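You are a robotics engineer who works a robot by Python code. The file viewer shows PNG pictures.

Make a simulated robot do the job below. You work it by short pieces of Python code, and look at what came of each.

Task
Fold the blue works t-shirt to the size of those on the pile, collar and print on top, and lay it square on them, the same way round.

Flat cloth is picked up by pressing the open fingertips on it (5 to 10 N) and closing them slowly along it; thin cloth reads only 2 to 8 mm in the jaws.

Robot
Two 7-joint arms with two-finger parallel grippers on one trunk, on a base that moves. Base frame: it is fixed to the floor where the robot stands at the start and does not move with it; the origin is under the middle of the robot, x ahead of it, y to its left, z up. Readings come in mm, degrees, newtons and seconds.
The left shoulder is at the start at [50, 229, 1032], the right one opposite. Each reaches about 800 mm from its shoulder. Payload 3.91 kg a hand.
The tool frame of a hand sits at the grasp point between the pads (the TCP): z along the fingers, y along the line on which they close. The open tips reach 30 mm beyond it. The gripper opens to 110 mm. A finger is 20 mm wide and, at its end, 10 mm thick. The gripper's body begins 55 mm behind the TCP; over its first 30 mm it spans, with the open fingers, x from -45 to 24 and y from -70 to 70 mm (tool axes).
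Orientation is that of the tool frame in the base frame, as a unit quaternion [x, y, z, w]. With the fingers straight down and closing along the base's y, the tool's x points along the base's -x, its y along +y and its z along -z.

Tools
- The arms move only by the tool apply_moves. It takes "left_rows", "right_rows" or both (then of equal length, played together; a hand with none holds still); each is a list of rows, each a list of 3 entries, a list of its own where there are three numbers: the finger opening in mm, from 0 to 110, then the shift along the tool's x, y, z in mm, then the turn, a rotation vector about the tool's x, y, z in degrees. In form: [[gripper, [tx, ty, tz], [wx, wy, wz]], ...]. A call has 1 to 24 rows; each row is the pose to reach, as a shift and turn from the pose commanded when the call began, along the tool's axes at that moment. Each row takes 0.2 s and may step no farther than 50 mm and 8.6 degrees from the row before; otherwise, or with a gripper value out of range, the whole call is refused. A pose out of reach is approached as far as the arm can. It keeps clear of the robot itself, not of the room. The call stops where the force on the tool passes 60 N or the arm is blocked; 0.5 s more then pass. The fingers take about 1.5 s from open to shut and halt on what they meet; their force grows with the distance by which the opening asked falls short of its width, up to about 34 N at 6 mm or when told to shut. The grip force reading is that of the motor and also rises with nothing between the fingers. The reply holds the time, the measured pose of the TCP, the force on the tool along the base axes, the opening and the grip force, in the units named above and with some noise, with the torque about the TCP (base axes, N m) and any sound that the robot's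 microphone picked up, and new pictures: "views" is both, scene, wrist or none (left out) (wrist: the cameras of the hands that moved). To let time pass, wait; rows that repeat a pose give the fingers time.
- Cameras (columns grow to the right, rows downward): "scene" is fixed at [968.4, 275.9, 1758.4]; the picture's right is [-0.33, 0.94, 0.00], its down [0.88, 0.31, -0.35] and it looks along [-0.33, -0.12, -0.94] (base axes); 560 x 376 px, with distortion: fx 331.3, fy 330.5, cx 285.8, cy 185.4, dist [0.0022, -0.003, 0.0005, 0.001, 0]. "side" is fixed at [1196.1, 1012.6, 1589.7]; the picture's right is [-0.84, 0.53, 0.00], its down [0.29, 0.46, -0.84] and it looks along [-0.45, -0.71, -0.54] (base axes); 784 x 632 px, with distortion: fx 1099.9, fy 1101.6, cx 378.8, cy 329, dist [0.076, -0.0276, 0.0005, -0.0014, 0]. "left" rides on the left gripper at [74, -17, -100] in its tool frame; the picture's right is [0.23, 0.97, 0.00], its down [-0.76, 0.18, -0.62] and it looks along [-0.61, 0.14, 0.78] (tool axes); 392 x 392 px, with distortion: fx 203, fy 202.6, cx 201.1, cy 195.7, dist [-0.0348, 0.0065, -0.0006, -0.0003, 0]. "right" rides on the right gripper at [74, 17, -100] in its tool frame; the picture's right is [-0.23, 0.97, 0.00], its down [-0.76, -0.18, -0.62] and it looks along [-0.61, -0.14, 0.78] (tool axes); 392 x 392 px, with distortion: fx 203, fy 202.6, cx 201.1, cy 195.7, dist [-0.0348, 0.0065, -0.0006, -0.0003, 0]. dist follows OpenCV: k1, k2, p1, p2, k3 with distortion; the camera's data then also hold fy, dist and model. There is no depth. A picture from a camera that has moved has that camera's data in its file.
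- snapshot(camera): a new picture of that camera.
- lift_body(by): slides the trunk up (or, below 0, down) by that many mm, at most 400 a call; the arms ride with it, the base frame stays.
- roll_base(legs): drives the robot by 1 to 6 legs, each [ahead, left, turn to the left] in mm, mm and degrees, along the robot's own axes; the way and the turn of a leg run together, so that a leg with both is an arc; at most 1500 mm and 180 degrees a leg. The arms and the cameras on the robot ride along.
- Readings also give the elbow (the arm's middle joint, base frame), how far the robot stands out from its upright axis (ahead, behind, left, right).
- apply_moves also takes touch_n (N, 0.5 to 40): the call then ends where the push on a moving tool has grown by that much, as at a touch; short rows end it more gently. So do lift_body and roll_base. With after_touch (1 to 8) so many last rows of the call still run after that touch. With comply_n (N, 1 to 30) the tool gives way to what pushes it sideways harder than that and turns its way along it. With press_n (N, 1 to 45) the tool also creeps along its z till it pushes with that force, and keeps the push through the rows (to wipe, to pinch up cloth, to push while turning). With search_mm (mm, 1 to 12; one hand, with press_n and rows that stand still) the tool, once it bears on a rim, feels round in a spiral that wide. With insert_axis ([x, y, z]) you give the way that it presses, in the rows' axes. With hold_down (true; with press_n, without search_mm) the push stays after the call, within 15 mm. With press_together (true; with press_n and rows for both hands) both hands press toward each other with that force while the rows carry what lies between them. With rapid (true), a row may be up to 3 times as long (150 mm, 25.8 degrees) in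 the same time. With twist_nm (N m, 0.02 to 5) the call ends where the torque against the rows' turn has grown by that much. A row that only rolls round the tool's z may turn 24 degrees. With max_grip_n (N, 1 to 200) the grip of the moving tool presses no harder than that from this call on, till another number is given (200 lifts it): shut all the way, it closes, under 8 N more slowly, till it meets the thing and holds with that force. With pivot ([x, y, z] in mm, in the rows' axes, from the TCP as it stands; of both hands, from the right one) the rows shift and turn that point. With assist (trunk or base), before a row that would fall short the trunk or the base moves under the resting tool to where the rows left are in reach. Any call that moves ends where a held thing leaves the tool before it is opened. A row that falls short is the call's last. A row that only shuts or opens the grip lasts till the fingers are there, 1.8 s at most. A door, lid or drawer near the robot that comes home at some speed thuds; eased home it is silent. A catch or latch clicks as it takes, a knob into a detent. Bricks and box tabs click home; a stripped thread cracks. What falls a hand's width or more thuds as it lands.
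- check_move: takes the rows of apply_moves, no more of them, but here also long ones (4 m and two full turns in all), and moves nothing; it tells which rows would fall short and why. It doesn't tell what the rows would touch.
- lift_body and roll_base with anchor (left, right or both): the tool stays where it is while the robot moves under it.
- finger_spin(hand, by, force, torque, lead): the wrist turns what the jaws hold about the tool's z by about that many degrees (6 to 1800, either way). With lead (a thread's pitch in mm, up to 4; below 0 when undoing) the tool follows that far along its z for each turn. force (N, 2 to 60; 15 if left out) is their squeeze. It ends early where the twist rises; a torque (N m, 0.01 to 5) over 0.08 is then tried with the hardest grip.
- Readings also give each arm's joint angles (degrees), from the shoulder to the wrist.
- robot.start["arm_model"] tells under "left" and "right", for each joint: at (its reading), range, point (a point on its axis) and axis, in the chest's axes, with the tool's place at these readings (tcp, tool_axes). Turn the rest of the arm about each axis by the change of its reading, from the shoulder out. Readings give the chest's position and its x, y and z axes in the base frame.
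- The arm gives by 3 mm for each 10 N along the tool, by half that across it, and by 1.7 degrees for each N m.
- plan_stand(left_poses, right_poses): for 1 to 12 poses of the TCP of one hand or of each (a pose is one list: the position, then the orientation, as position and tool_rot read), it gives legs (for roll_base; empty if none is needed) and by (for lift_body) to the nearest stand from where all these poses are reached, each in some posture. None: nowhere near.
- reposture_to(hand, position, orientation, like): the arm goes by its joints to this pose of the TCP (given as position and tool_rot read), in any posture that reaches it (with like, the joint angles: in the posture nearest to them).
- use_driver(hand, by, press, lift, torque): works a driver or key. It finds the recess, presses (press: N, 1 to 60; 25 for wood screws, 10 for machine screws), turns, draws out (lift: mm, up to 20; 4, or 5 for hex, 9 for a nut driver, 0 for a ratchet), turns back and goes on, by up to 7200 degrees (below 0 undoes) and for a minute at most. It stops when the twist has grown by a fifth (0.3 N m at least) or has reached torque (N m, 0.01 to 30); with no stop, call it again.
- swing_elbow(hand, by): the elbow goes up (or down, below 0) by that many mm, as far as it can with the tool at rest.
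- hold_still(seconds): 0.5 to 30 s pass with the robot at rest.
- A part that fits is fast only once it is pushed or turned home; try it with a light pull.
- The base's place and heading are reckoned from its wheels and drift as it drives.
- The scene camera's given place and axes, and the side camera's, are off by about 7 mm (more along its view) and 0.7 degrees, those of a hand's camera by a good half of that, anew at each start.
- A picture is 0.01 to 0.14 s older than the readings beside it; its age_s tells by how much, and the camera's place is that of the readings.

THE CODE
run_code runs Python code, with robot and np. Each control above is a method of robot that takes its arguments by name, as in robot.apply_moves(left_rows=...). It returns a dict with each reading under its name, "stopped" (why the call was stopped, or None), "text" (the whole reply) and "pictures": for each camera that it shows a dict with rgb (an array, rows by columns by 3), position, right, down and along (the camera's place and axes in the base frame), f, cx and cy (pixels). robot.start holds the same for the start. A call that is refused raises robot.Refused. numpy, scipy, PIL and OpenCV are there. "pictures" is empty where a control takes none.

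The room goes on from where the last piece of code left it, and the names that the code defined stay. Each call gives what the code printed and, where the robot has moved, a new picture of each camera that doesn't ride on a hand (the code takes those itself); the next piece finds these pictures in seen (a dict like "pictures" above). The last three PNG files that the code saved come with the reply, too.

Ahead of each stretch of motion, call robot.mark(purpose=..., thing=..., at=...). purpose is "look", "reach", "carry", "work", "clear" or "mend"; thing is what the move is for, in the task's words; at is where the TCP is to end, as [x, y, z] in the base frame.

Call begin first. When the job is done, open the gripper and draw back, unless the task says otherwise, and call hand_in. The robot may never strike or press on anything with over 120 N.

Request:
begin()

```text
The code runs in /workdir/runs/start0.
clock: 0.0
left_position: [352.0, 292.6, 1105.5]
left_tool_rot: [-0.004, 1.0, -0.002, -0.001]
left_ft_force: [0.0, 0.0, 0.0]
left_torque: [0.0, 0.0, 0.0]
left_finger_gap: 110.0
left_finger_force: 0.1
left_joint angles: [-10.7, 131.1, 38.2, 104.3, -44.6, 98.1, -143.6]
left_elbow: [105.0, 454.9, 1239.0]
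right_position: [405.6, -85.7, 1102.2]
right_tool_rot: [-0.003, 1.0, 0.0, 0.001]
right_ft_force: [0.0, 0.0, 0.0]
right_torque: [0.0, 0.0, 0.0]
right_finger_gap: 110.0
right_finger_force: 0.0
right_joint angles: [136.3, 24.5, -104.1, 89.1, -48.6, 97.6, -118.3]
right_elbow: [254.0, -340.0, 1238.9]
trunk travel left (down, up): [-252.0, 251.0]
robot x, y, heading: [3.3, -0.9, 0.1]
stands out: [450.0, 300.0, 530.0, 410.0]
chest position: [-0.0, 0.0, 1032.6]
chest axes: [[1.0, 0.0, 0.0], [0.0, 1.0, 0.0], [0.0, 0.0, 1.0]]
at 0 s; pictures: scene, side
```

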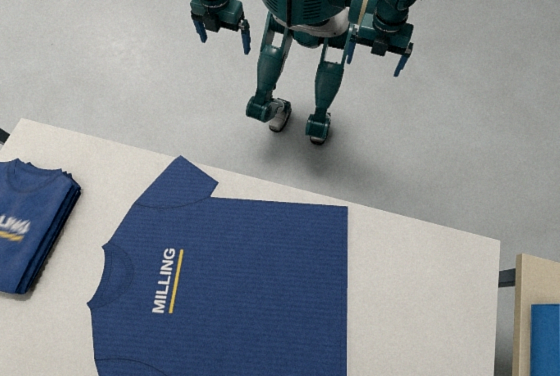

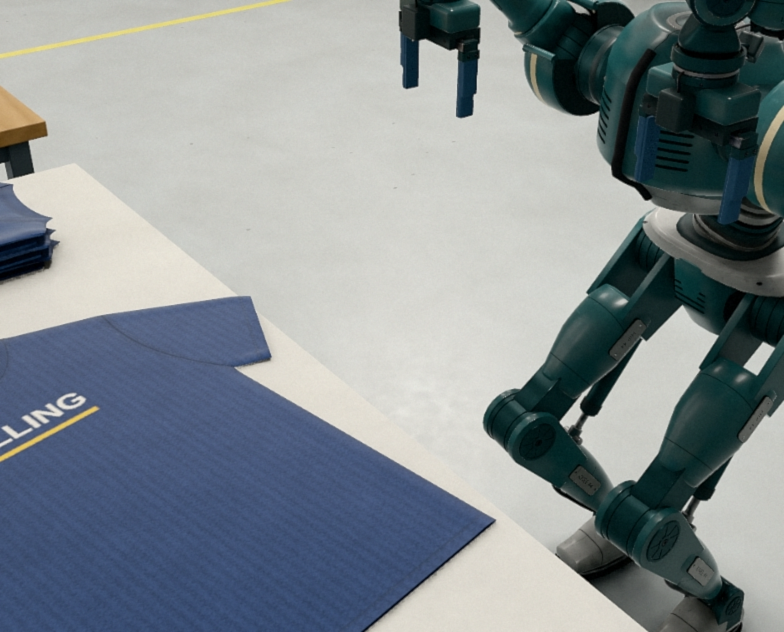

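```python
import numpy as np, cv2
from PIL import Image
s=robot.start
print(s.keys())
for k,v in s.items():
    if k not in('pictures','text'): print(k,v)
for c,p in s['pictures'].items():
    print(c,{k:v for k,v in p.items() if k!='rgb'})
Image.fromarray(s['pictures']['scene']['rgb']).resize((1680,1128),Image.LANCZOS).save('a.png')
L=robot.snapshot(camera='left');R=robot.snapshot(camera='right')
print(L.keys())
im=np.hstack([L['pictures']['left']['rgb'],R['pictures']['right']['rgb']])
Image.fromarray(im).resize((1568,784),Image.LANCZOS).save('b.png')
```

```text
dict_keys(['stopped', 'text', 'clock', 'left_position', 'left_tool_rot', 'left_ft_force', 'left_torque', 'left_finger_gap', 'left_finger_force', 'left_joint angles', 'left_elbow', 'right_position', 'right_tool_rot', 'right_ft_force', 'right_torque', 'right_finger_gap', 'right_finger_force', 'right_joint angles', 'right_elbow', 'trunk travel left (down, up)', 'robot x, y, heading', 'stands out', 'chest position', 'chest axes', 'pictures', 'arm_model'])
stopped None
clock 0.0
left_position [352.0, 292.6, 1105.5]
left_tool_rot [-0.004, 1.0, -0.002, -0.001]
left_ft_force [0.0, 0.0, 0.0]
left_torque [0.0, 0.0, 0.0]
left_finger_gap 110.0
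left_finger_force 0.1
left_joint angles [-10.7, 131.1, 38.2, 104.3, -44.6, 98.1, -143.6]
left_elbow [105.0, 454.9, 1239.0]
right_position [405.6, -85.7, 1102.2]
right_tool_rot [-0.003, 1.0, 0.0, 0.001]
right_ft_force [0.0, 0.0, 0.0]
right_torque [0.0, 0.0, 0.0]
right_finger_gap 110.0
right_finger_force 0.0
right_joint angles [136.3, 24.5, -104.1, 89.1, -48.6, 97.6, -118.3]
right_elbow [254.0, -340.0, 1238.9]
trunk travel left (down, up) [-252.0, 251.0]
robot x, y, heading [3.3, -0.9, 0.1]
stands out [450.0, 300.0, 530.0, 410.0]
chest position [-0.0, 0.0, 1032.6]
chest axes [[1.0, 0.0, 0.0], [0.0, 1.0, 0.0], [0.0, 0.0, 1.0]]
arm_model {'left': {'at': [-10.72, 131.06, 38.2, 104.31, -44.57, 98.13, -143.65], 'range': [[-66.0, 170.0], [-23.0, 147.0], [-147.0, 147.0], [2.0, 144.0], [-164.0, 164.0], [-115.0, 115.0], [-172.0, 172.0]], 'point': [[50.0, 164.6, 0.0], [50.0, 229.0, 0.0], [61.4, 299.1, 60.0], [105.1, 454.6, 206.3], [188.7, 411.6, 234.1], [352.3, 293.3, 263.2], [352.2, 293.0, 208.2]], 'axis': [[0.0, -1.0, 0.0], [0.9825, 0.0, -0.1861], [-0.1222, -0.754, -0.6454], [0.4973, 0.5162, -0.6973], [-0.8021, 0.5799, -0.1427], [0.5863, 0.8101, -0.0038], [0.0011, 0.0038, 1.0]], 'slides': [False, False, False, False, False, False, False], 'tcp': [352.1, 292.5, 73.2], 'tool_axes': [[-1.0, -0.0079, 0.0012], [-0.008, 1.0, -0.0038], [-0.0011, -0.0038, -1.0]]}, 'right': {'at': [136.35, 24.51, -104.09, 89.11, -48.58, 97.63, -118.34], 'range': [[-66.0, 170.0], [-23.0, 147.0], [-147.0, 147.0], [2.0, 144.0], [-164.0, 164.0], [-115.0, 115.0], [-172.0, 172.0]], 'point': [[50.0, -164.6, 0.0], [50.0, -229.0, 0.0], [108.4, -267.6, 61.2], [253.8, -339.9, 206.6], [310.7, -264.4, 232.5], [405.3, -85.7, 259.7], [405.3, -85.7, 204.7]], 'axis': [[0.0, -1.0, 0.0], [0.7235, 0.0, -0.6903], [0.6281, -0.4148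, 0.6584], [-0.6321, 0.2216, 0.7426], [0.4636, 0.876, 0.1333], [-0.8838, 0.4679, -0.0009], [0.001, 0.0, -1.0]], 'slides': [False, False, False, False, False, False, False], 'tcp': [405.5, -85.7, 69.7], 'tool_axes': [[-1.0, -0.0078, -0.001], [-0.0078, 1.0, 0.0], [0.001, 0.0, -1.0]]}}
scene {'position': array([ 968.4,  275.9, 1758.4]), 'right': array([-0.3306,  0.9438,  0.    ]), 'down': array([ 0.8842,  0.3097, -0.3498]), 'along': array([-0.3301, -0.1156, -0.9368]), 'f': 331.3, 'cx': 285.8, 'cy': 185.4, 'fy': 330.5, 'dist': array([ 0.0022, -0.003 ,  0.0005,  0.001 ,  0.    ]), 'model': 'radial', 'age_s': 0.123}
right {'position': array([ 331.7,  -70.1, 1202.2]), 'right': array([ 2.199e-01,  9.755e-01, -3.000e-04]), 'down': array([ 0.7623, -0.1717,  0.6241]), 'along': array([ 0.6087, -0.1375, -0.7814]), 'f': 203.0, 'cx': 201.1, 'cy': 195.7, 'fy': 202.6, 'dist': array([-0.0348,  0.0065, -0.0006, -0.0003,  0.    ]), 'model': 'radial', 'age_s': 0.13}
left {'position': array([ 279. ,  275.7, 1206.1]), 'right': array([-0.2347,  0.9721, -0.0041]), 'down': array([0.7609, 0.1863, 0.6215]), 'along': array([ 0.605 ,  0.1428, -0.7834]), 'f': 203.0, 'cx': 201.1, 'cy': 195.7, 'fy': 202.6, 'dist': array([-0.0348,  0.0065, -0.0006, -0.0003,  0.    ]), 'model': 'radial', 'age_s': 0.13}
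side {'position': array([1196.1, 1012.6, 1589.7]), 'right': array([-0.845 ,  0.5348,  0.    ]), 'down': array([ 0.2898,  0.4579, -0.8404]), 'along': array([-0.4495, -0.7101, -0.5419]), 'f': 1099.9, 'cx': 378.8, 'cy': 329.0, 'fy': 1101.6, 'dist': array([ 0.076 , -0.0276,  0.0005, -0.0014,  0.    ]), 'model': 'radial', 'age_s': 0.108}
dict_keys(['stopped', 'text', 'taken', 'pictures'])
at 0 s; pictures: a.png, b.png
```

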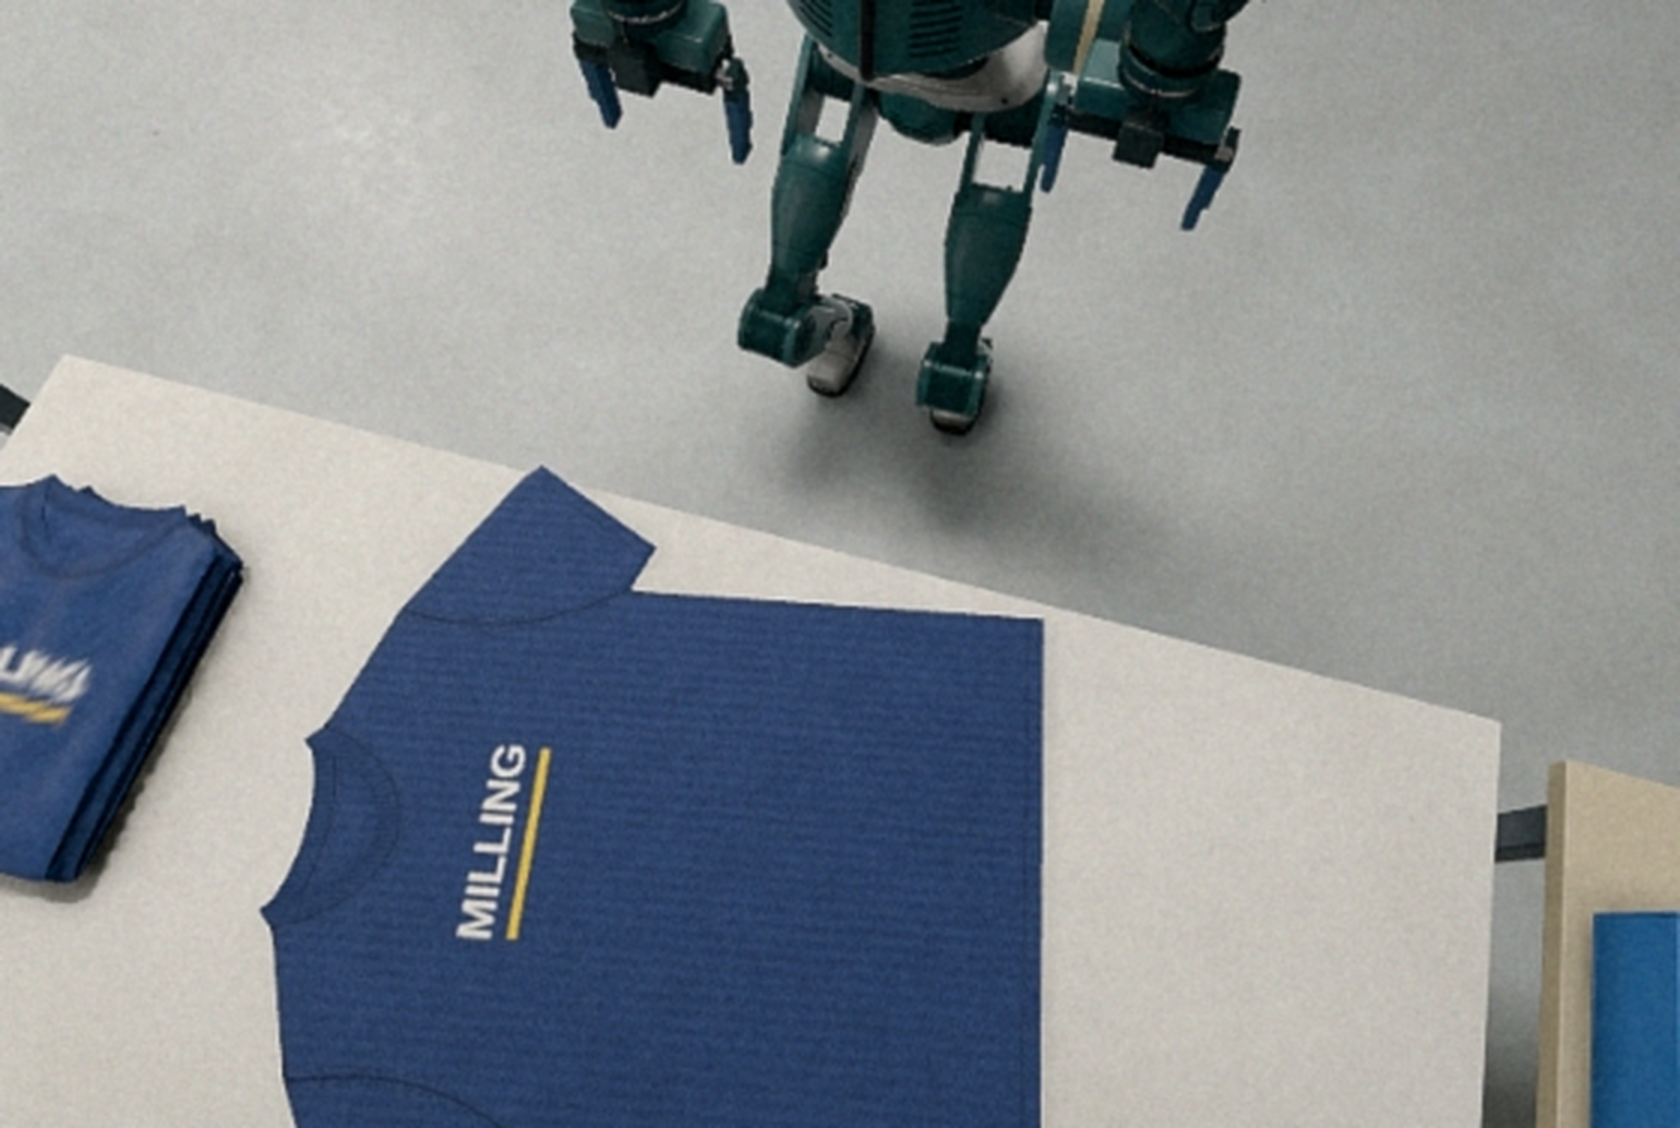

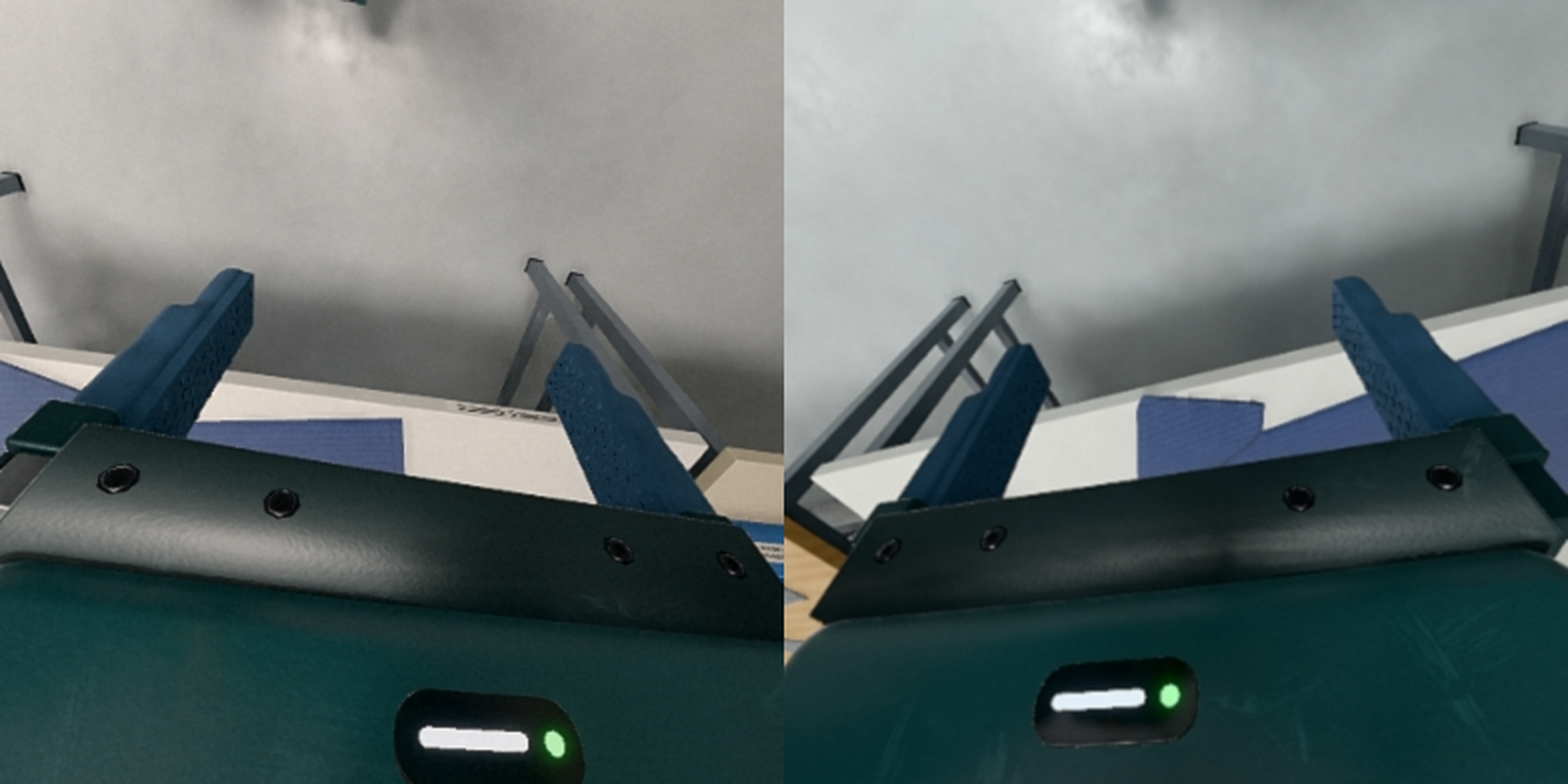

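```python
def K(p): return np.array([[p['f'],0,p['cx']],[0,p.get('fy',p['f']),p['cy']],[0,0,1.]])
def Rm(p): return np.array([p['right'],p['down'],p['along']],float)
def ray(p,uv):
    u=cv2.undistortPoints(np.array([[uv]],float),K(p),np.array(p['dist'],float))[0,0]
    d=Rm(p).T@np.array([u[0],u[1],1.]); return np.array(p['position'],float),d/np.linalg.norm(d)
def onz(p,uv,z):
    o,d=ray(p,uv); return o+d*(z-o[2])/d[2]
def tri(*obs):
    A=np.zeros((3,3));b=np.zeros(3);rs=[]
    for p,uv in obs:
        o,d=ray(p,uv);M=np.eye(3)-np.outer(d,d);A+=M;b+=M@o;rs.append((o,M))
    x=np.linalg.solve(A,b);return x,[np.linalg.norm(M@(x-o)) for o,M in rs]
def proj(p,X):
    X=np.atleast_2d(np.array(X,float));c=(X-np.array(p['position']))@Rm(p).T
    x=c[:,0]/c[:,2];y=c[:,1]/c[:,2];k1,k2,p1,p2,k3=p['dist'];r2=x*x+y*y
    g=1+k1*r2+k2*r2**2+k3*r2**3
    xd=x*g+2*p1*x*y+p2*(r2+2*x*x);yd=y*g+p1*(r2+2*y*y)+2*p2*x*y
    uv=np.stack([xd*p['f']+p['cx'],yd*p.get('fy',p['f'])+p['cy']],1)
    uv[(c[:,2]<1)|(r2>4)]=-99
    return uv
sc=s['pictures']['scene'];sd=s['pictures']['side']
np.set_printoptions(precision=1,suppress=True)
for a,b in [((1043,620),(495,520)),((542,466),(250,296)),((655,547),(271,359)),((632,591),(235,366)),((65,354),(76,164)),((546,749),(98,408))]:
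    print(tri((sc,(np.array(a)+.5)/3-.5),(sd,b)))
def top(p,z,xr=(350,1450),yr=(-1100,900),sca=0.8,grid=True):
    # picture: up = +x, left = +y
    W=int((yr[1]-yr[0])*sca);H=int((xr[1]-xr[0])*sca)
    yy=yr[1]-(np.arange(W)+.5)/sca;xx=xr[1]-(np.arange(H)+.5)/sca
    Y,X=np.meshgrid(yy,xx)
    uv=proj(p,np.stack([X.ravel(),Y.ravel(),np.full(X.size,z)],1)).astype(np.float32)
    im=cv2.remap(np.ascontiguousarray(p['rgb']),uv[:,0].reshape(H,W),uv[:,1].reshape(H,W),cv2.INTER_CUBIC)
    if grid:
        ov=im.copy()
        for x in range(int(np.ceil(xr[0]/100))*100,xr[1],100):
            r=int((xr[1]-x)*sca);cv2.line(ov,(0,r),(W,r),(255,60,60),1);cv2.putText(im,str(x),(2,r-2),0,.45,(255,0,0),1);cv2.putText(ov,str(x),(2,r-2),0,.45,(255,0,0),1)
        for y in range(int(np.ceil(yr[0]/100))*100,yr[1],100):
            c=int((yr[1]-y)*sca);cv2.line(ov,(c,0),(c,H),(255,60,60),1);cv2.putText(im,str(y),(c+2,12),0,.45,(255,0,0),1);cv2.putText(ov,str(y),(c+2,12),0,.45,(255,0,0),1)
        im=cv2.addWeighted(im,.65,ov,.35,0)
    return im
```

```text
(array([635.1, 354.4, 802.4]), [np.float64(1.2026956646355664), np.float64(1.2026956646355142)])
(array([ 642.2, -198.5,  793.7]), [np.float64(0.33141117323175406), np.float64(0.3314111732316288)])
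(array([687.8, -47.7, 791.2]), [np.float64(0.8272991920537797), np.float64(0.8272991920535273)])
(array([740.3, -47.4, 799.4]), [np.float64(1.0445608895540792), np.float64(1.0445608895540666)])
(array([ 688.5, -780.3,  780.9]), [np.float64(0.36893902442826865), np.float64(0.3689390244282021)])
(array([914.2, -61.8, 794.9]), [np.float64(1.4263772114331599), np.float64(1.4263772114330315)])
at 0 s; pictures: none, as the robot has not moved
```

```python
Image.fromarray(top(sc,795)).save('a.png')
Image.fromarray(top(sd,795)).save('b.png')
Image.fromarray(sd['rgb'][130:330,0:200]).resize((1000,1000),Image.LANCZOS).save('c.png')
```

```text
at 0 s; pictures: a.png, b.png, c.png
```

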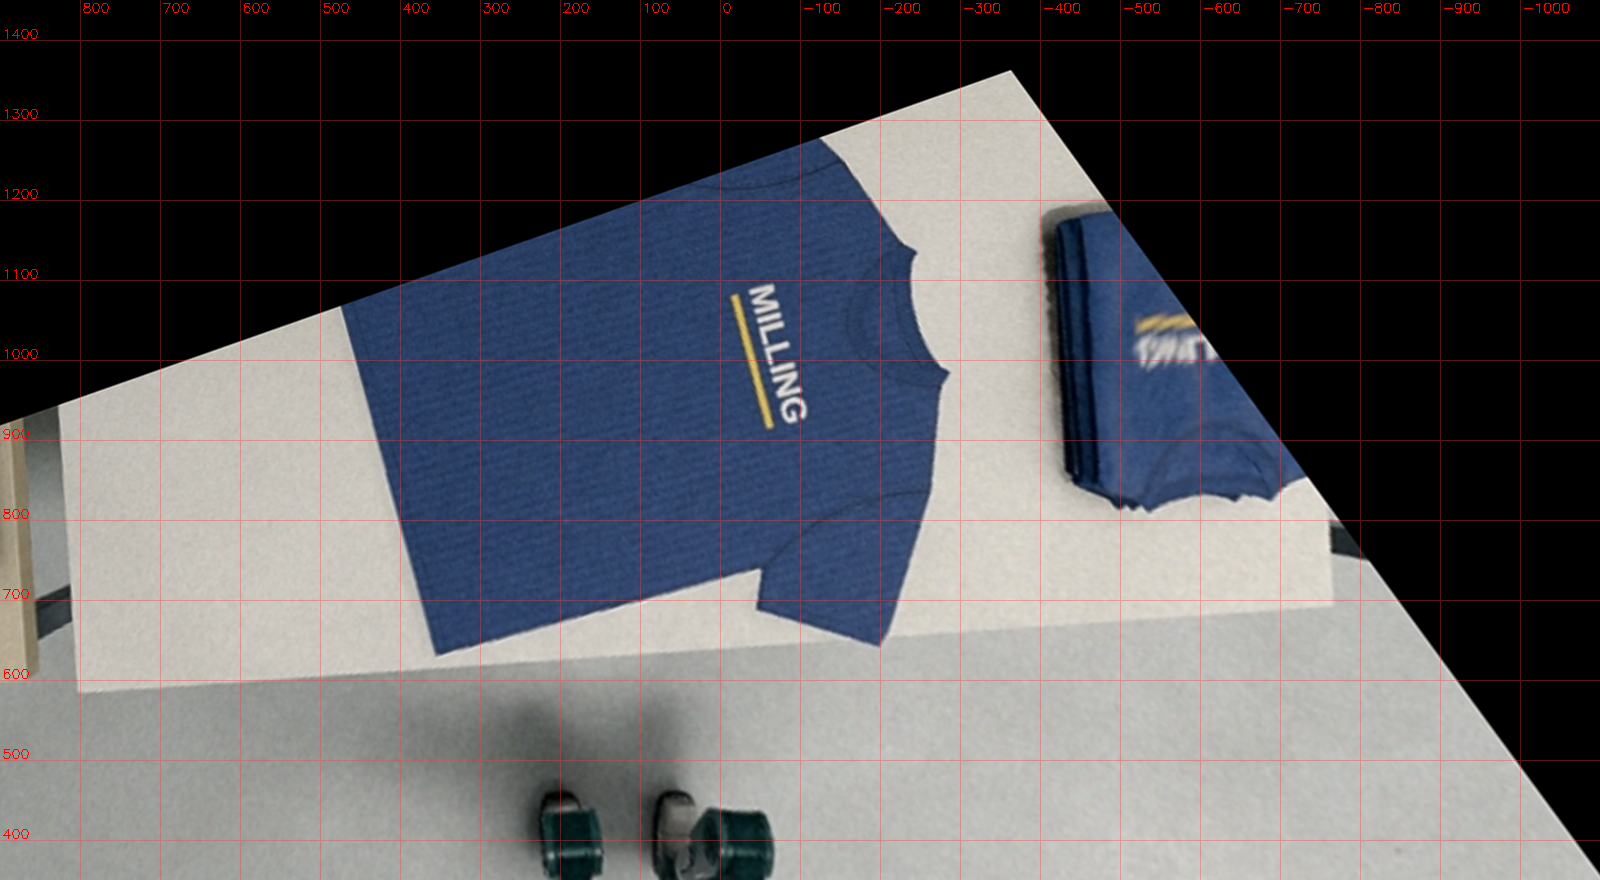

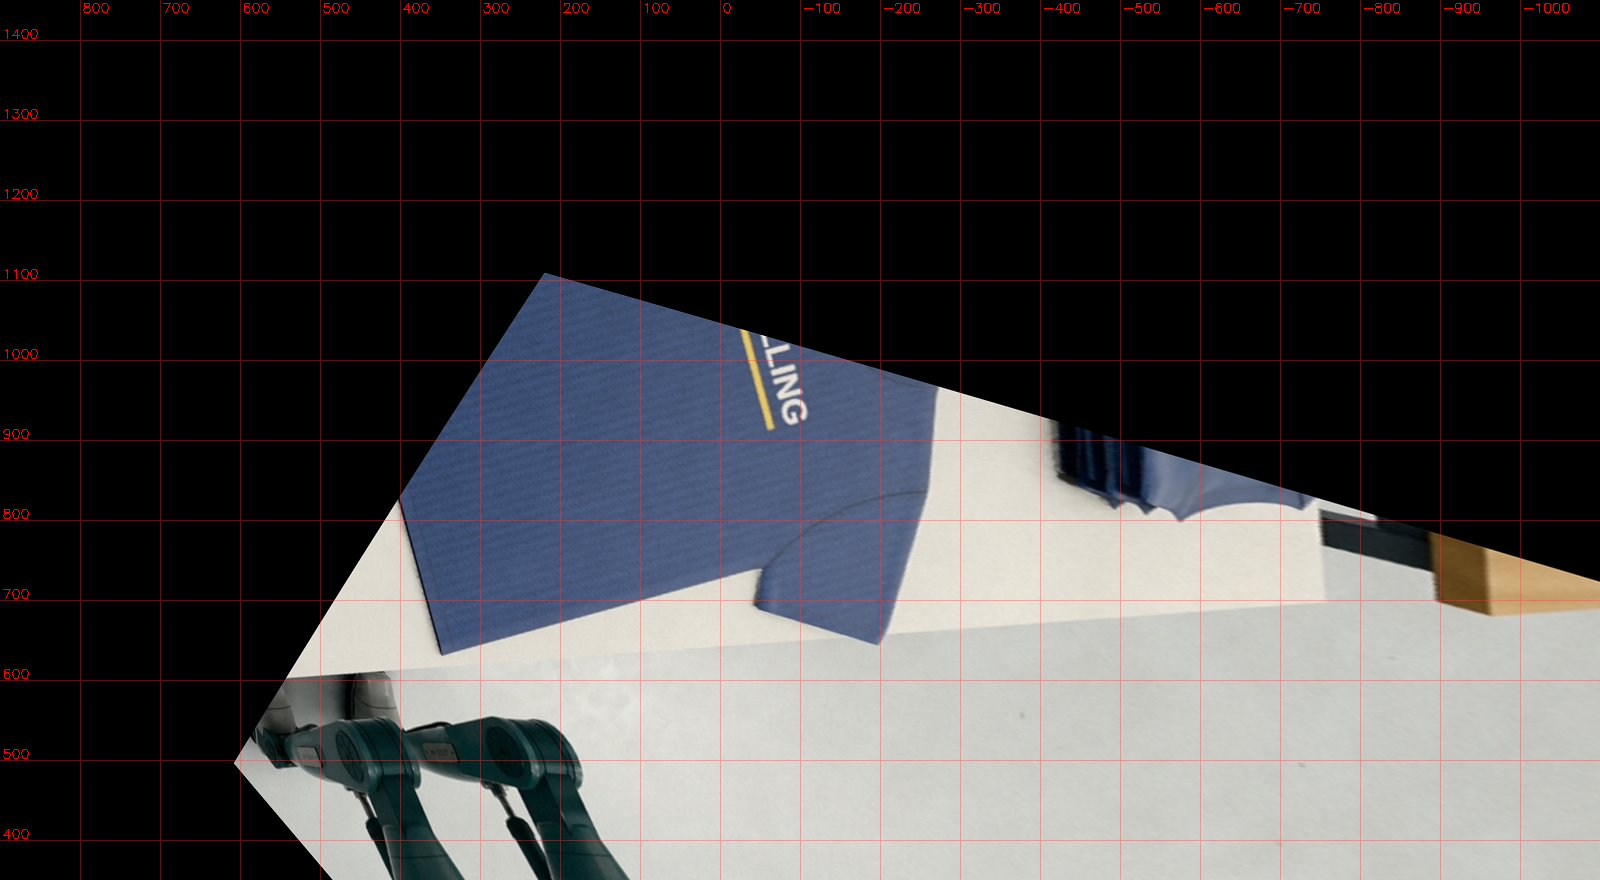

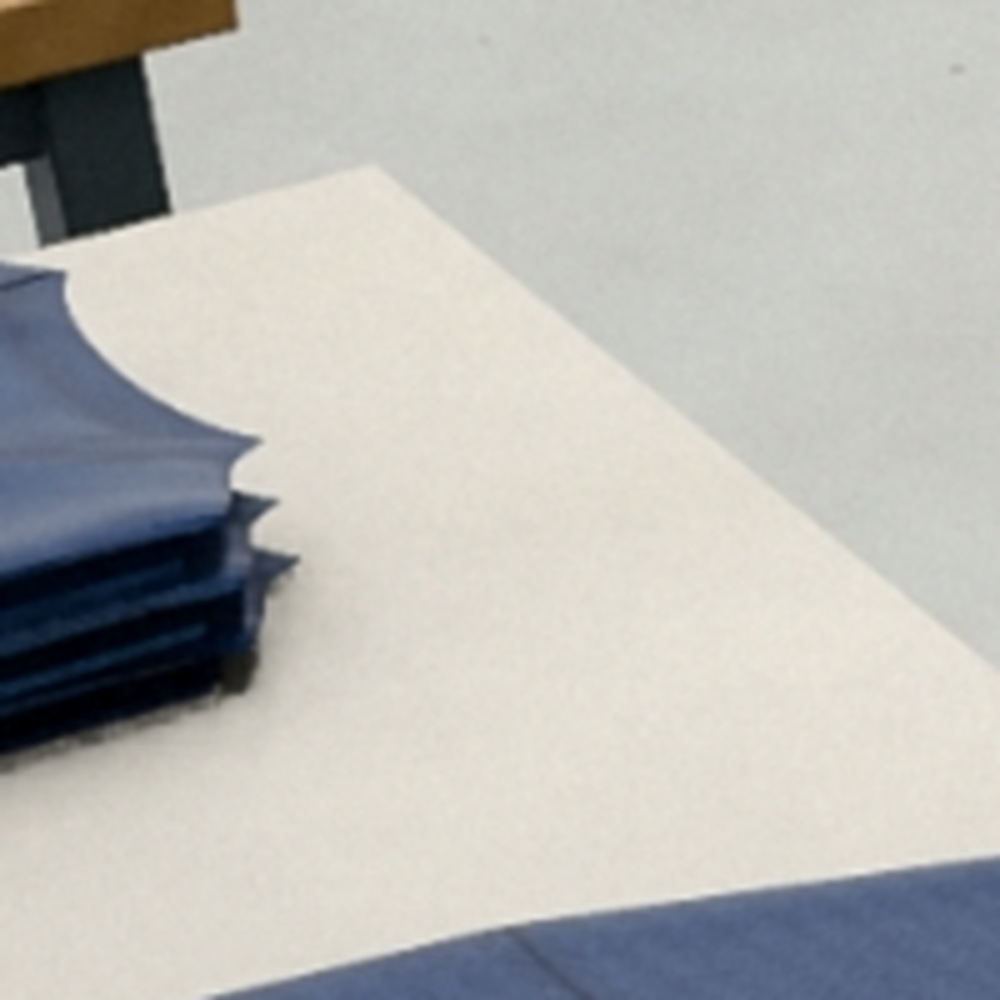

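```python
def crop(p,x0,y0,x1,y1,k,name,step=10):
    im=np.array(Image.fromarray(p['rgb'][y0:y1,x0:x1]).resize(((x1-x0)*k,(y1-y0)*k),Image.BICUBIC))
    for x in range((x0//step+1)*step,x1,step):
        c=int((x-x0+.5)*k);cv2.line(im,(c,0),(c,6),(255,0,0),1);cv2.putText(im,str(x),(c-10,18),0,.35,(255,0,0),1)
    for y in range((y0//step+1)*step,y1,step):
        r=int((y-y0+.5)*k);cv2.line(im,(0,r),(6,r),(255,0,0),1);cv2.putText(im,str(y),(8,r+4),0,.35,(255,0,0),1)
    Image.fromarray(im).save(name)
def avg(cam,n=6):
    ps=[robot.snapshot(camera=cam)['pictures'][cam] for i in range(n)]
    p=dict(ps[-1]);p['rgb']=np.mean([q['rgb'].astype(float) for q in ps],0).round().astype(np.uint8);return p
sc0=avg('scene');sd0=avg('side')
def gam(p,g=0.6):
    q=dict(p);q['rgb']=(255*(p['rgb']/255.)**g).astype(np.uint8);return q
crop(gam(sc0),0,145,110,310,7,'a.png')
crop(gam(sd0),0,170,90,295,9,'b.png')
S=lambda a:(np.array(a)+.5)/3-.5
print('knee R',tri((sc,S((775,325))),(sd,(520,425))))
print('knee L',tri((sc,S((950,385))),(sd,(640,528))))
print('chest bar bottom',tri((sc,S((868,75))),(sd,(618,175))))
print('tips R',tri((sc,S((612,126))),(sd,(410,87))),tri((sc,S((740,162))),(sd,(464,116))))
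print('tips L',tri((sc,S((1046,190))),(sd,(643,181))),tri((sc,S((1190,229))),(sd,(727,222))))
```

```text
knee R (array([ 163.9, -149. ,  402.5]), [np.float64(3.3553939692725137), np.float64(3.355393969272502)])
knee L (array([167.7, 147.8, 395.4]), [np.float64(0.7382649385176908), np.float64(0.7382649385177663)])
chest bar bottom (array([155.8,  -0.4, 937.1]), [np.float64(3.982177547920964), np.float64(3.9821775479208927)])
tips R (array([ 409.6, -152.2, 1065.5]), [np.float64(0.0811625361444351), np.float64(0.08116253614456136)]) (array([ 410.7,  -29.1, 1067.1]), [np.float64(0.08648510097147863), np.float64(0.08648510097168606)])
tips L (array([ 355.2,  230.6, 1068.4]), [np.float64(1.7124783943590967), np.float64(1.7124783943592)]) (array([ 360.1,  355.3, 1073.8]), [np.float64(2.2022148825469565), np.float64(2.202214882547019)])
at 0 s; pictures: a.png, b.png
```

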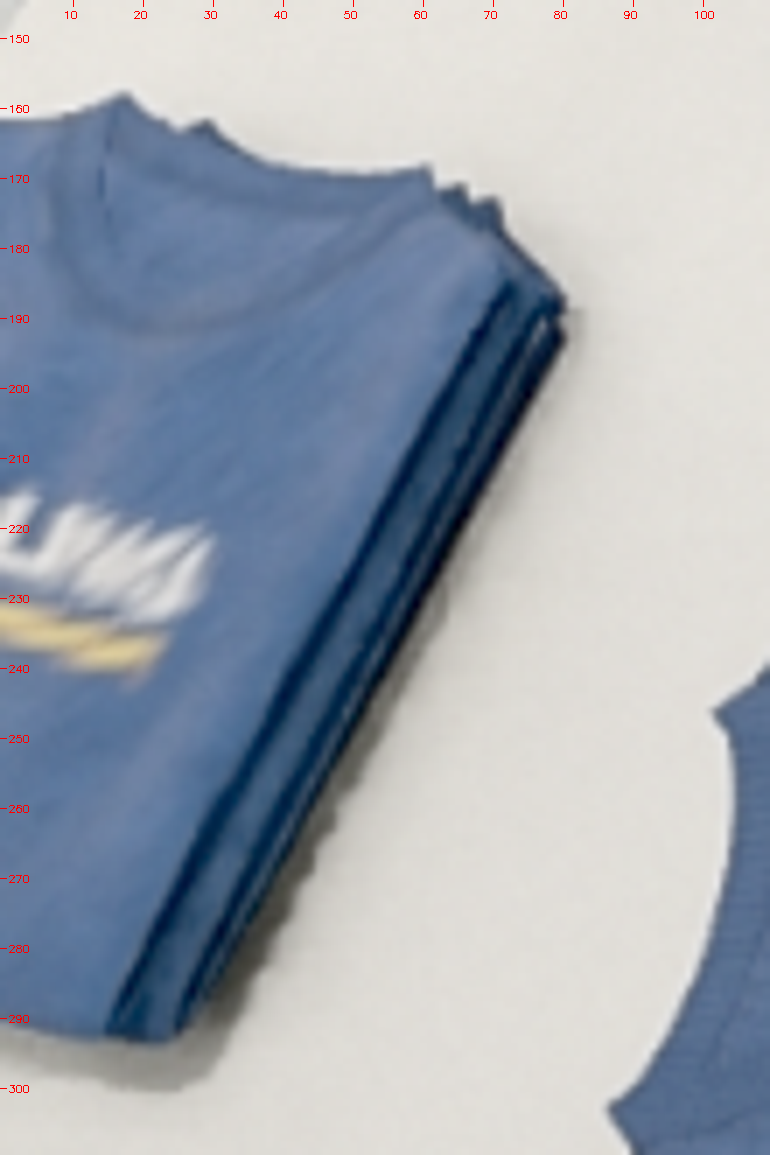

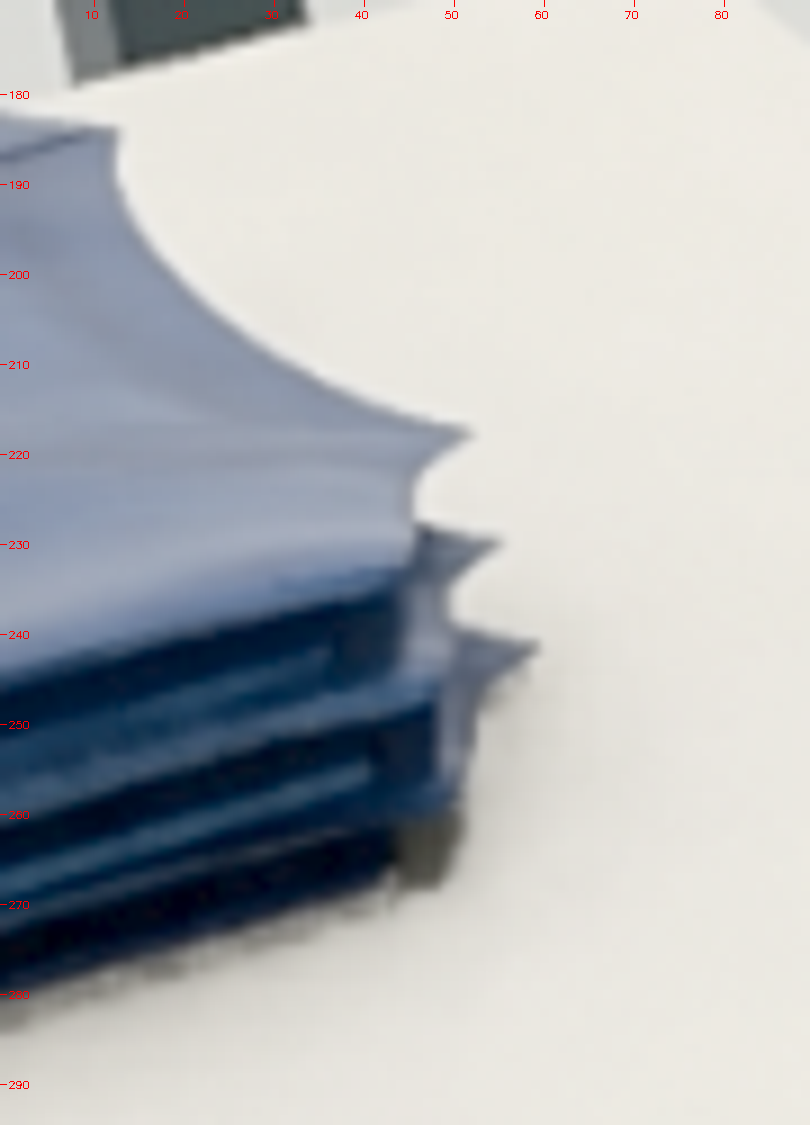

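```python
for n,a,b in [('top L',(61,168.2),(52.5,217.7)),('top R',(17.5,157.7),(12.8,183.7)),('mid L',(66.2,170.6),(55.7,229.8)),('bot L',(70.7,172.7),(59.8,241.3)),('top shoulder',(73,185),(45,232)),('mid shoulder',(80,186.5),(49,246))]:
    print(n,tri((sc0,a),(sd0,b)))
Image.fromarray(top(gam(sc0),843,xr=(750,1250),yr=(-800,-300),sca=2)).save('a.png')
Image.fromarray(top(gam(sc0),797,xr=(600,1300),yr=(-350,550),sca=1.6)).save('b.png')
for n,uv in [('neckN',(101.5,246)),('neckF',(86.5,303))]: print(n,onz(sc0,uv,796))
```

```text
top L (array([ 814.3, -506.6,  828.7]), [np.float64(0.6371526465626757), np.float64(0.6371526465628674)])
top R (array([ 828.2, -654.3,  828.5]), [np.float64(0.5536155394373989), np.float64(0.5536155394375444)])
mid L (array([ 813.3, -502.9,  809.8]), [np.float64(0.15405657548678262), np.float64(0.15405657548704632)])
bot L (array([ 811.3, -501.2,  790.4]), [np.float64(0.605938952708592), np.float64(0.6059389527085263)])
top shoulder (array([ 851.1, -423.3,  852. ]), [np.float64(2.5296287967894173), np.float64(2.529628796789495)])
mid shoulder (array([ 848.1, -417.8,  831.3]), [np.float64(0.06181400052512184), np.float64(0.06181400052519875)])
neckN [ 983.9 -286.1  796. ]
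neckF [1134.9 -244.6  796. ]
at 0 s; pictures: a.png, b.png
```

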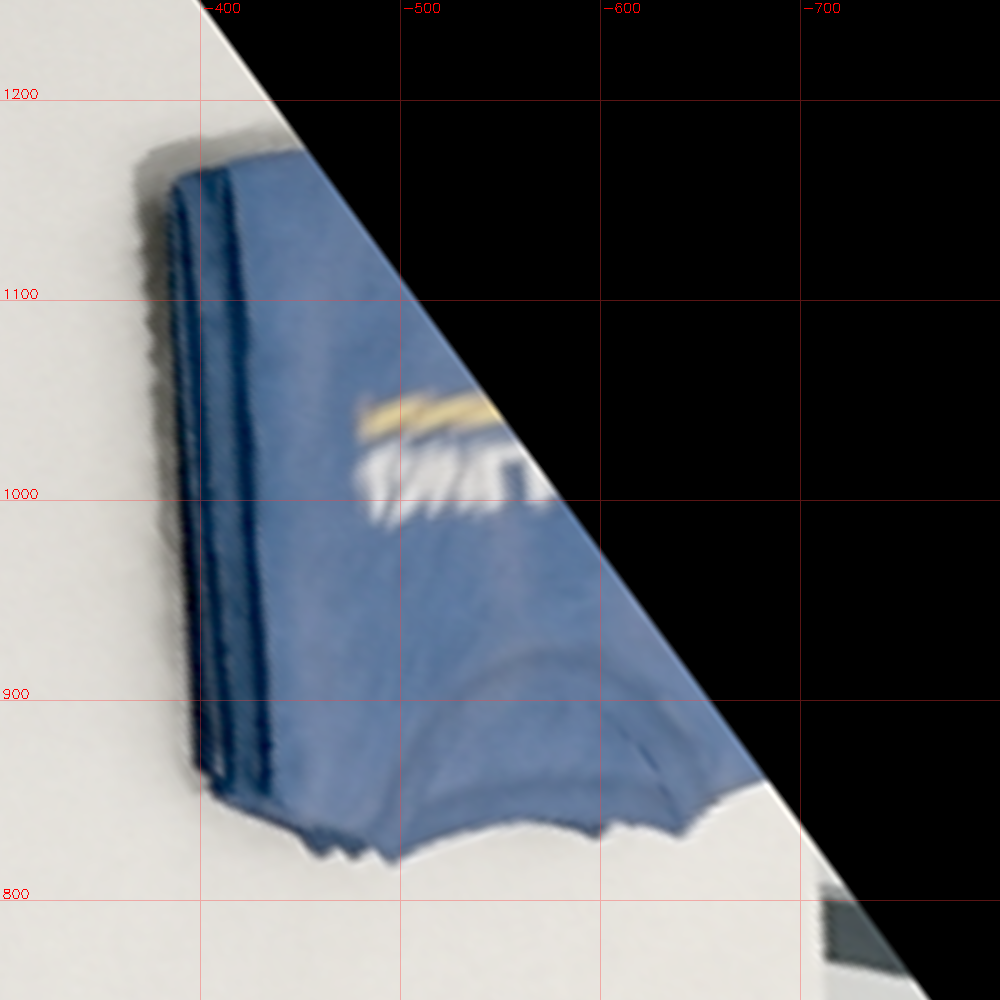

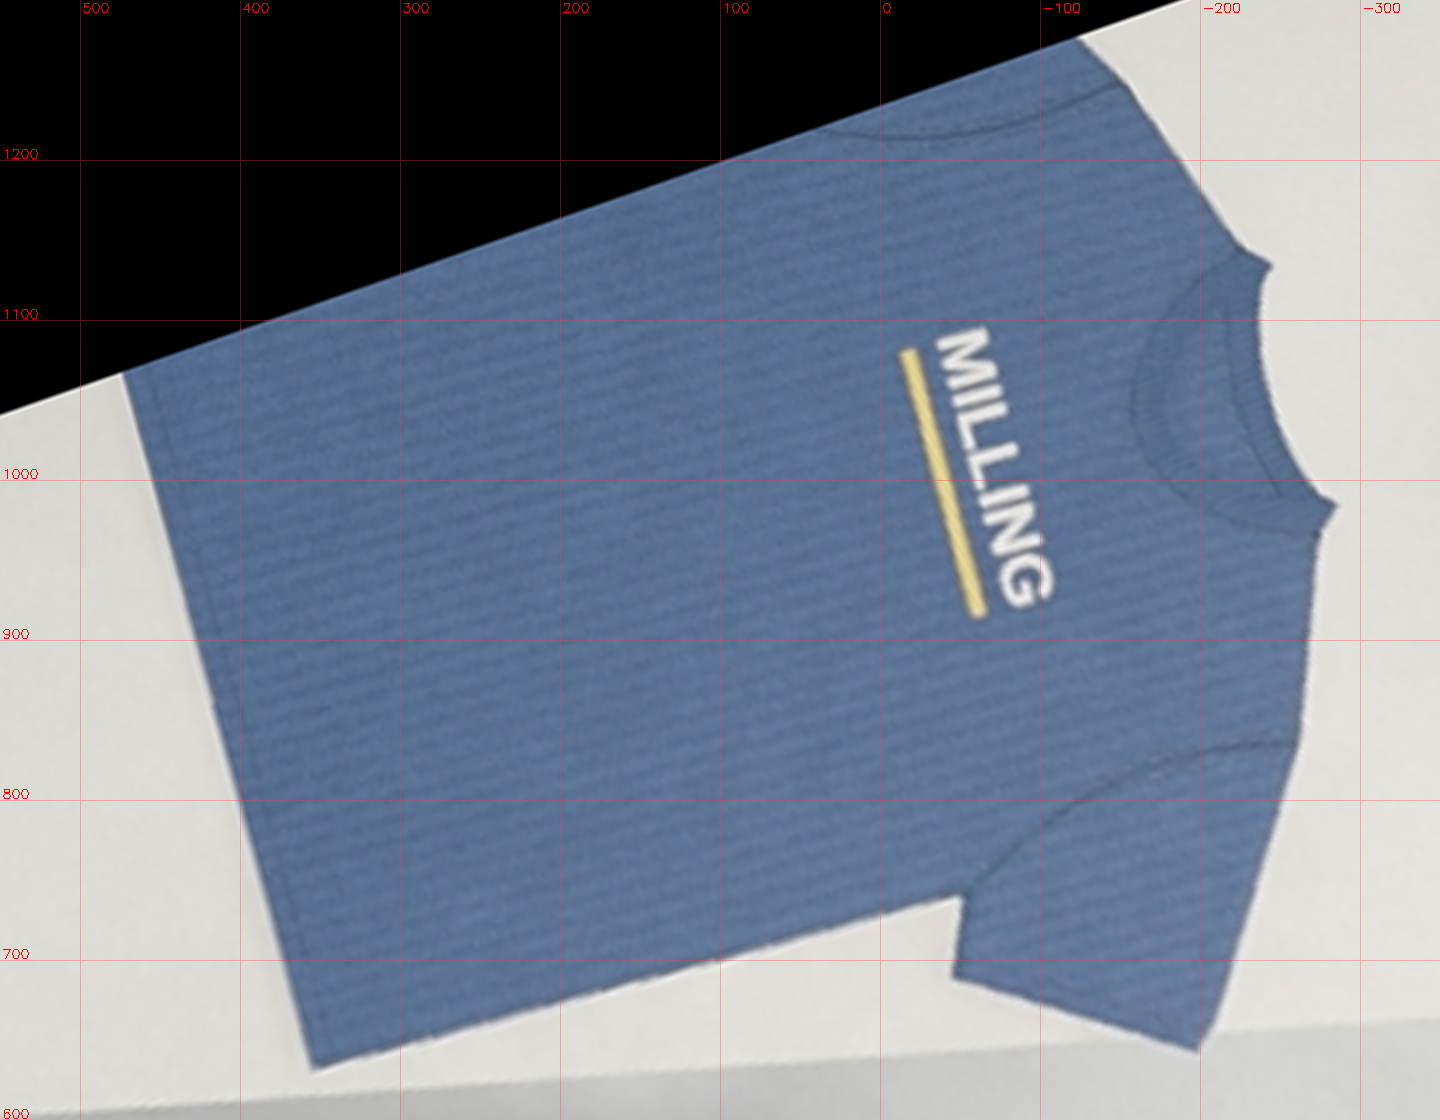

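```python
from scipy.spatial.transform import Rotation as Rot, Slerp
from scipy.optimize import least_squares
AM=s['arm_model']
def fk(h,q):
    m=AM[h];R=np.eye(3);t=np.zeros(3);pts=[]
    for i in range(7):
        ax=np.array(m['axis'][i]);p=np.array(m['point'][i]);pts.append(R@p+t)
        Ri=Rot.from_rotvec(ax/np.linalg.norm(ax)*np.radians(q[i]-m['at'][i])).as_matrix()
        t=R@(p-Ri@p)+t;R=R@Ri
    return R@np.array(m['tcp'])+t,R@np.array(m['tool_axes']).T,pts
def ik(h,p,R,q0):
    lo,hi=np.array(AM[h]['range']).T
    def f(q):
        pp,RR,_=fk(h,q)
        return np.r_[pp-p,Rot.from_matrix(RR@R.T).as_rotvec()*300,(q-q0)*0.01,((q-(lo+hi)/2)/(hi-lo)*2)**7*1.0]
    r=least_squares(f,np.clip(q0,lo+2.1,hi-2.1),bounds=(lo+2,hi-2),max_nfev=60)
    return r.x,np.linalg.norm(r.fun[:6])
Rz=lambda a:Rot.from_euler('z',a,degrees=True).as_matrix()
R0=np.diag([-1.,1,-1])
def ori(yaw,tilt=0,tdir=0):
    # yaw about the vertical from the start pose; fingers lean by tilt toward heading tdir
    ax=Rz(tdir)@np.array([0,-1.,0])
    return Rot.from_rotvec(ax*np.radians(tilt)).as_matrix()@Rz(yaw)@R0
for trunk in (0,120,200):
  print('trunk',trunk)
  for h,sg in(('left',1),('right',-1)):
    q=np.array(AM[h]['at'])
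    for (x,z,tl,yw) in [(450,1000,0,45),(550,825,0,90),(450,1050,0,90),(380,1250,15,90),(300,1385,30,90),(450,1250,30,90),(560,1000,20,90),(707,835,25,90),(707,835,35,90)]:
        q,e=ik(h,np.array([x,sg*310,z-1032.6-trunk]),ori(sg*yw,tl,0),q)
        if h=='left' or e>3: print(h,x,z,tl,q.round(),round(e,1))
```

```text
trunk 0
left 450 1000 0 [ -33.  133.   39.   96.  -56.   84. -105.] 0.0
left 550 825 0 [-64. 144.  39.  76. -58.  65. -67.] 0.0
left 450 1050 0 [-33. 133.  46.  91. -55.  93. -60.] 0.0
left 380 1250 15 [-10. 139.  48.  79. -48. 107. -64.] 0.0
left 300 1385 30 [  3. 145.  50.  65. -48. 113. -69.] 9.4
left 450 1250 30 [-18. 136.  56.  79. -61.  94. -63.] 0.0
left 560 1000 20 [-46. 135.  50.  85. -70.  70. -59.] 0.0
left 707 835 25 [-64. 145.  38.  70. -66.  38. -65.] 62.2
left 707 835 35 [-64. 145.  35.  73. -77.  28. -55.] 45.8
right 300 1385 30 [ 168.   43. -104.   71.  -62.  113.  -59.] 55.6
trunk 120
left 450 1000 0 [ -43.  132.   32.  103.  -63.   67. -101.] 0.0
left 550 825 0 [-64. 145.  23.  86. -56.  42. -66.] 55.1
left 450 1050 0 [-38. 132.  34. 101. -60.  74. -58.] 0.0
left 380 1250 15 [ -7. 127.  39. 104. -54.  92. -55.] 0.0
left 300 1385 30 [ 14. 132.  40.  97. -48. 100. -58.] 0.0
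left 450 1250 30 [-12. 128.  39. 103. -65.  76. -55.] 0.0
left 560 1000 20 [-52. 136.  38.  92. -75.  51. -54.] 0.0
left 707 835 25 [-64. 145.  25.  80. -70.  22. -57.] 118.6
left 707 835 35 [-64. 145.  23.  83. -94.  14. -34.] 109.5
right 300 1385 30 [ 168.   58. -103.   98.  -60.  113.  -47.] 7.4
trunk 200
left 450 1000 0 [-52. 135.  28. 103. -68.  55. -99.] 0.0
left 550 825 0 [-64. 145.  16.  92. -57.  30. -65.] 109.4
left 450 1050 0 [-45. 134.  28. 104. -64.  61. -56.] 0.0
left 380 1250 15 [ -8. 122.  33. 117. -61.  82. -50.] 0.0
left 300 1385 30 [ 19. 122.  34. 115. -53.  93. -51.] 0.0
left 450 1250 30 [-12. 124.  31. 114. -73.  66. -48.] 0.0
left 560 1000 20 [-60. 139.  32.  91. -79.  39. -49.] 0.0
left 707 835 25 [-64. 145.  19.  85. -78.  15. -48.] 170.0
left 707 835 35 [ -64.  145.   18.   87. -116.   10.  -11.] 164.5
right 707 835 25 [  70.   11. -107.    8.  -70.   42.  -95.] 12.1
at 0 s; pictures: none, as the robot has not moved
```

```python
for trunk in (0,120,200):
  print('trunk',trunk)
  for h,sg in(('left',1),('right',-1)):
    q=np.array([70,30,-60,70,-70,70,-80.])
    for (x,z,tl,yw) in [(550,900,0,90),(550,825,0,90),(450,1050,0,90),(380,1250,15,90),(300,1385,30,90),(300,1385,50,90),(450,1250,30,90),(560,1000,20,90),(707,835,25,90),(707,835,35,90)]:
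        q,e=ik(h,np.array([x,sg*310,z-1032.6-trunk]),ori(sg*yw,tl,0),q)
        if h=='left' or e>3: print(h,x,z,tl,q.round(),round(e,1),fk(h,q)[2][3].round())
```

```text
trunk 0
left 550 900 0 [ 96.  46. -90.  74. -87.  96. -61.] 0.0 [279. 437.  25.]
left 550 825 0 [ 91.  46. -94.  75. -89.  86. -61.] 0.0 [279. 439.   1.]
left 450 1050 0 [ 132.   53. -111.   91.  -65.  103.  -54.] 0.0 [204. 465. 131.]
left 380 1250 15 [ 162.   45. -117.   79.  -55.  113.  -59.] 0.0 [131. 437. 216.]
left 300 1385 30 [ 168.   43. -104.   71.  -62.  113.  -59.] 55.6 [105. 425. 235.]
left 300 1385 50 [168.  49. -91.  80. -75. 113. -56.] 0.1 [ 96. 449. 214.]
left 450 1250 30 [ 151.   47. -105.   79.  -71.  102.  -59.] 0.0 [164. 444. 193.]
left 560 1000 20 [ 122.   50. -110.   85.  -82.   80.  -57.] 0.0 [235. 455. 106.]
left 707 835 25 [  93.   28. -106.   43.  -84.   58.  -75.] 0.0 [332. 359.  10.]
left 707 835 35 [  93.   36. -105.   57.  -96.   48.  -63.] 0.0 [313. 393.   7.]
right 300 1385 30 [ 168.   43. -104.   71.  -62.  113.  -59.] 55.6 [ 105. -425.  235.]
trunk 120
left 550 900 0 [ 78.  45. -83.  74. -98.  87. -61.] 0.0 [278. 436. -44.]
left 550 825 0 [  72.   43.  -86.   69. -100.   78.  -63.] 0.0 [280. 425. -72.]
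left 450 1050 0 [105.  61. -93. 101. -81.  98. -49.] 0.0 [214. 490.  41.]
left 380 1250 15 [ 147.   62. -105.  104.  -65.  106.  -46.] 0.0 [143. 493. 134.]
left 300 1385 30 [ 168.   58. -103.   98.  -60.  113.  -47.] 7.4 [ 92. 481. 176.]
left 300 1385 50 [158.  66. -84. 111. -74. 109. -42.] 0.0 [101. 505. 133.]
left 450 1250 30 [ 139.   62. -100.  103.  -80.   94.  -49.] 0.0 [162. 492. 121.]
left 560 1000 20 [ 106.   54. -108.   92.  -93.   69.  -51.] 0.0 [241. 469.  49.]
left 707 835 25 [  78.   22. -100.   29.  -87.   49.  -81.] 0.0 [338. 327. -63.]
left 707 835 35 [  78.   30. -101.   46. -101.   37.  -65.] 0.0 [321. 368. -62.]
right 300 1385 30 [ 168.   58. -103.   98.  -60.  113.  -47.] 7.4 [  92. -482.  176.]
trunk 200
left 550 900 0 [  70.   42.  -83.   69. -102.   79.  -64.] 0.0 [279. 423. -81.]
left 550 825 0 [  64.   37.  -84.   59. -103.   70.  -67.] 0.0 [ 283.  400. -113.]
left 450 1050 0 [ 87.  62. -85. 104. -91.  93. -48.] 0.0 [212. 494.  -7.]
left 380 1250 15 [127.  70. -92. 117. -74. 103. -42.] 0.0 [149. 514.  75.]
left 300 1385 30 [156.  69. -93. 115. -64. 112. -39.] 0.0 [103. 511. 118.]
left 300 1385 50 [150.  77. -80. 128. -76. 104. -38.] 0.0 [ 90. 527.  77.]
left 450 1250 30 [128.  69. -98. 114. -88.  88. -44.] 0.0 [156. 510.  78.]
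left 560 1000 20 [  95.   54. -106.   91. -101.   62.  -49.] 0.0 [248. 468.  11.]
left 707 835 25 [  69.   11. -102.    8.  -75.   42.  -95.] 12.1 [ 336.  269. -113.]
left 707 835 35 [  69.   19. -104.   25.  -85.   29.  -81.] 0.0 [ 328.  314. -111.]
right 707 835 25 [  69.   11. -102.    8.  -74.   42.  -95.] 12.1 [ 337. -269. -113.]
at 0 s; pictures: none, as the robot has not moved
```

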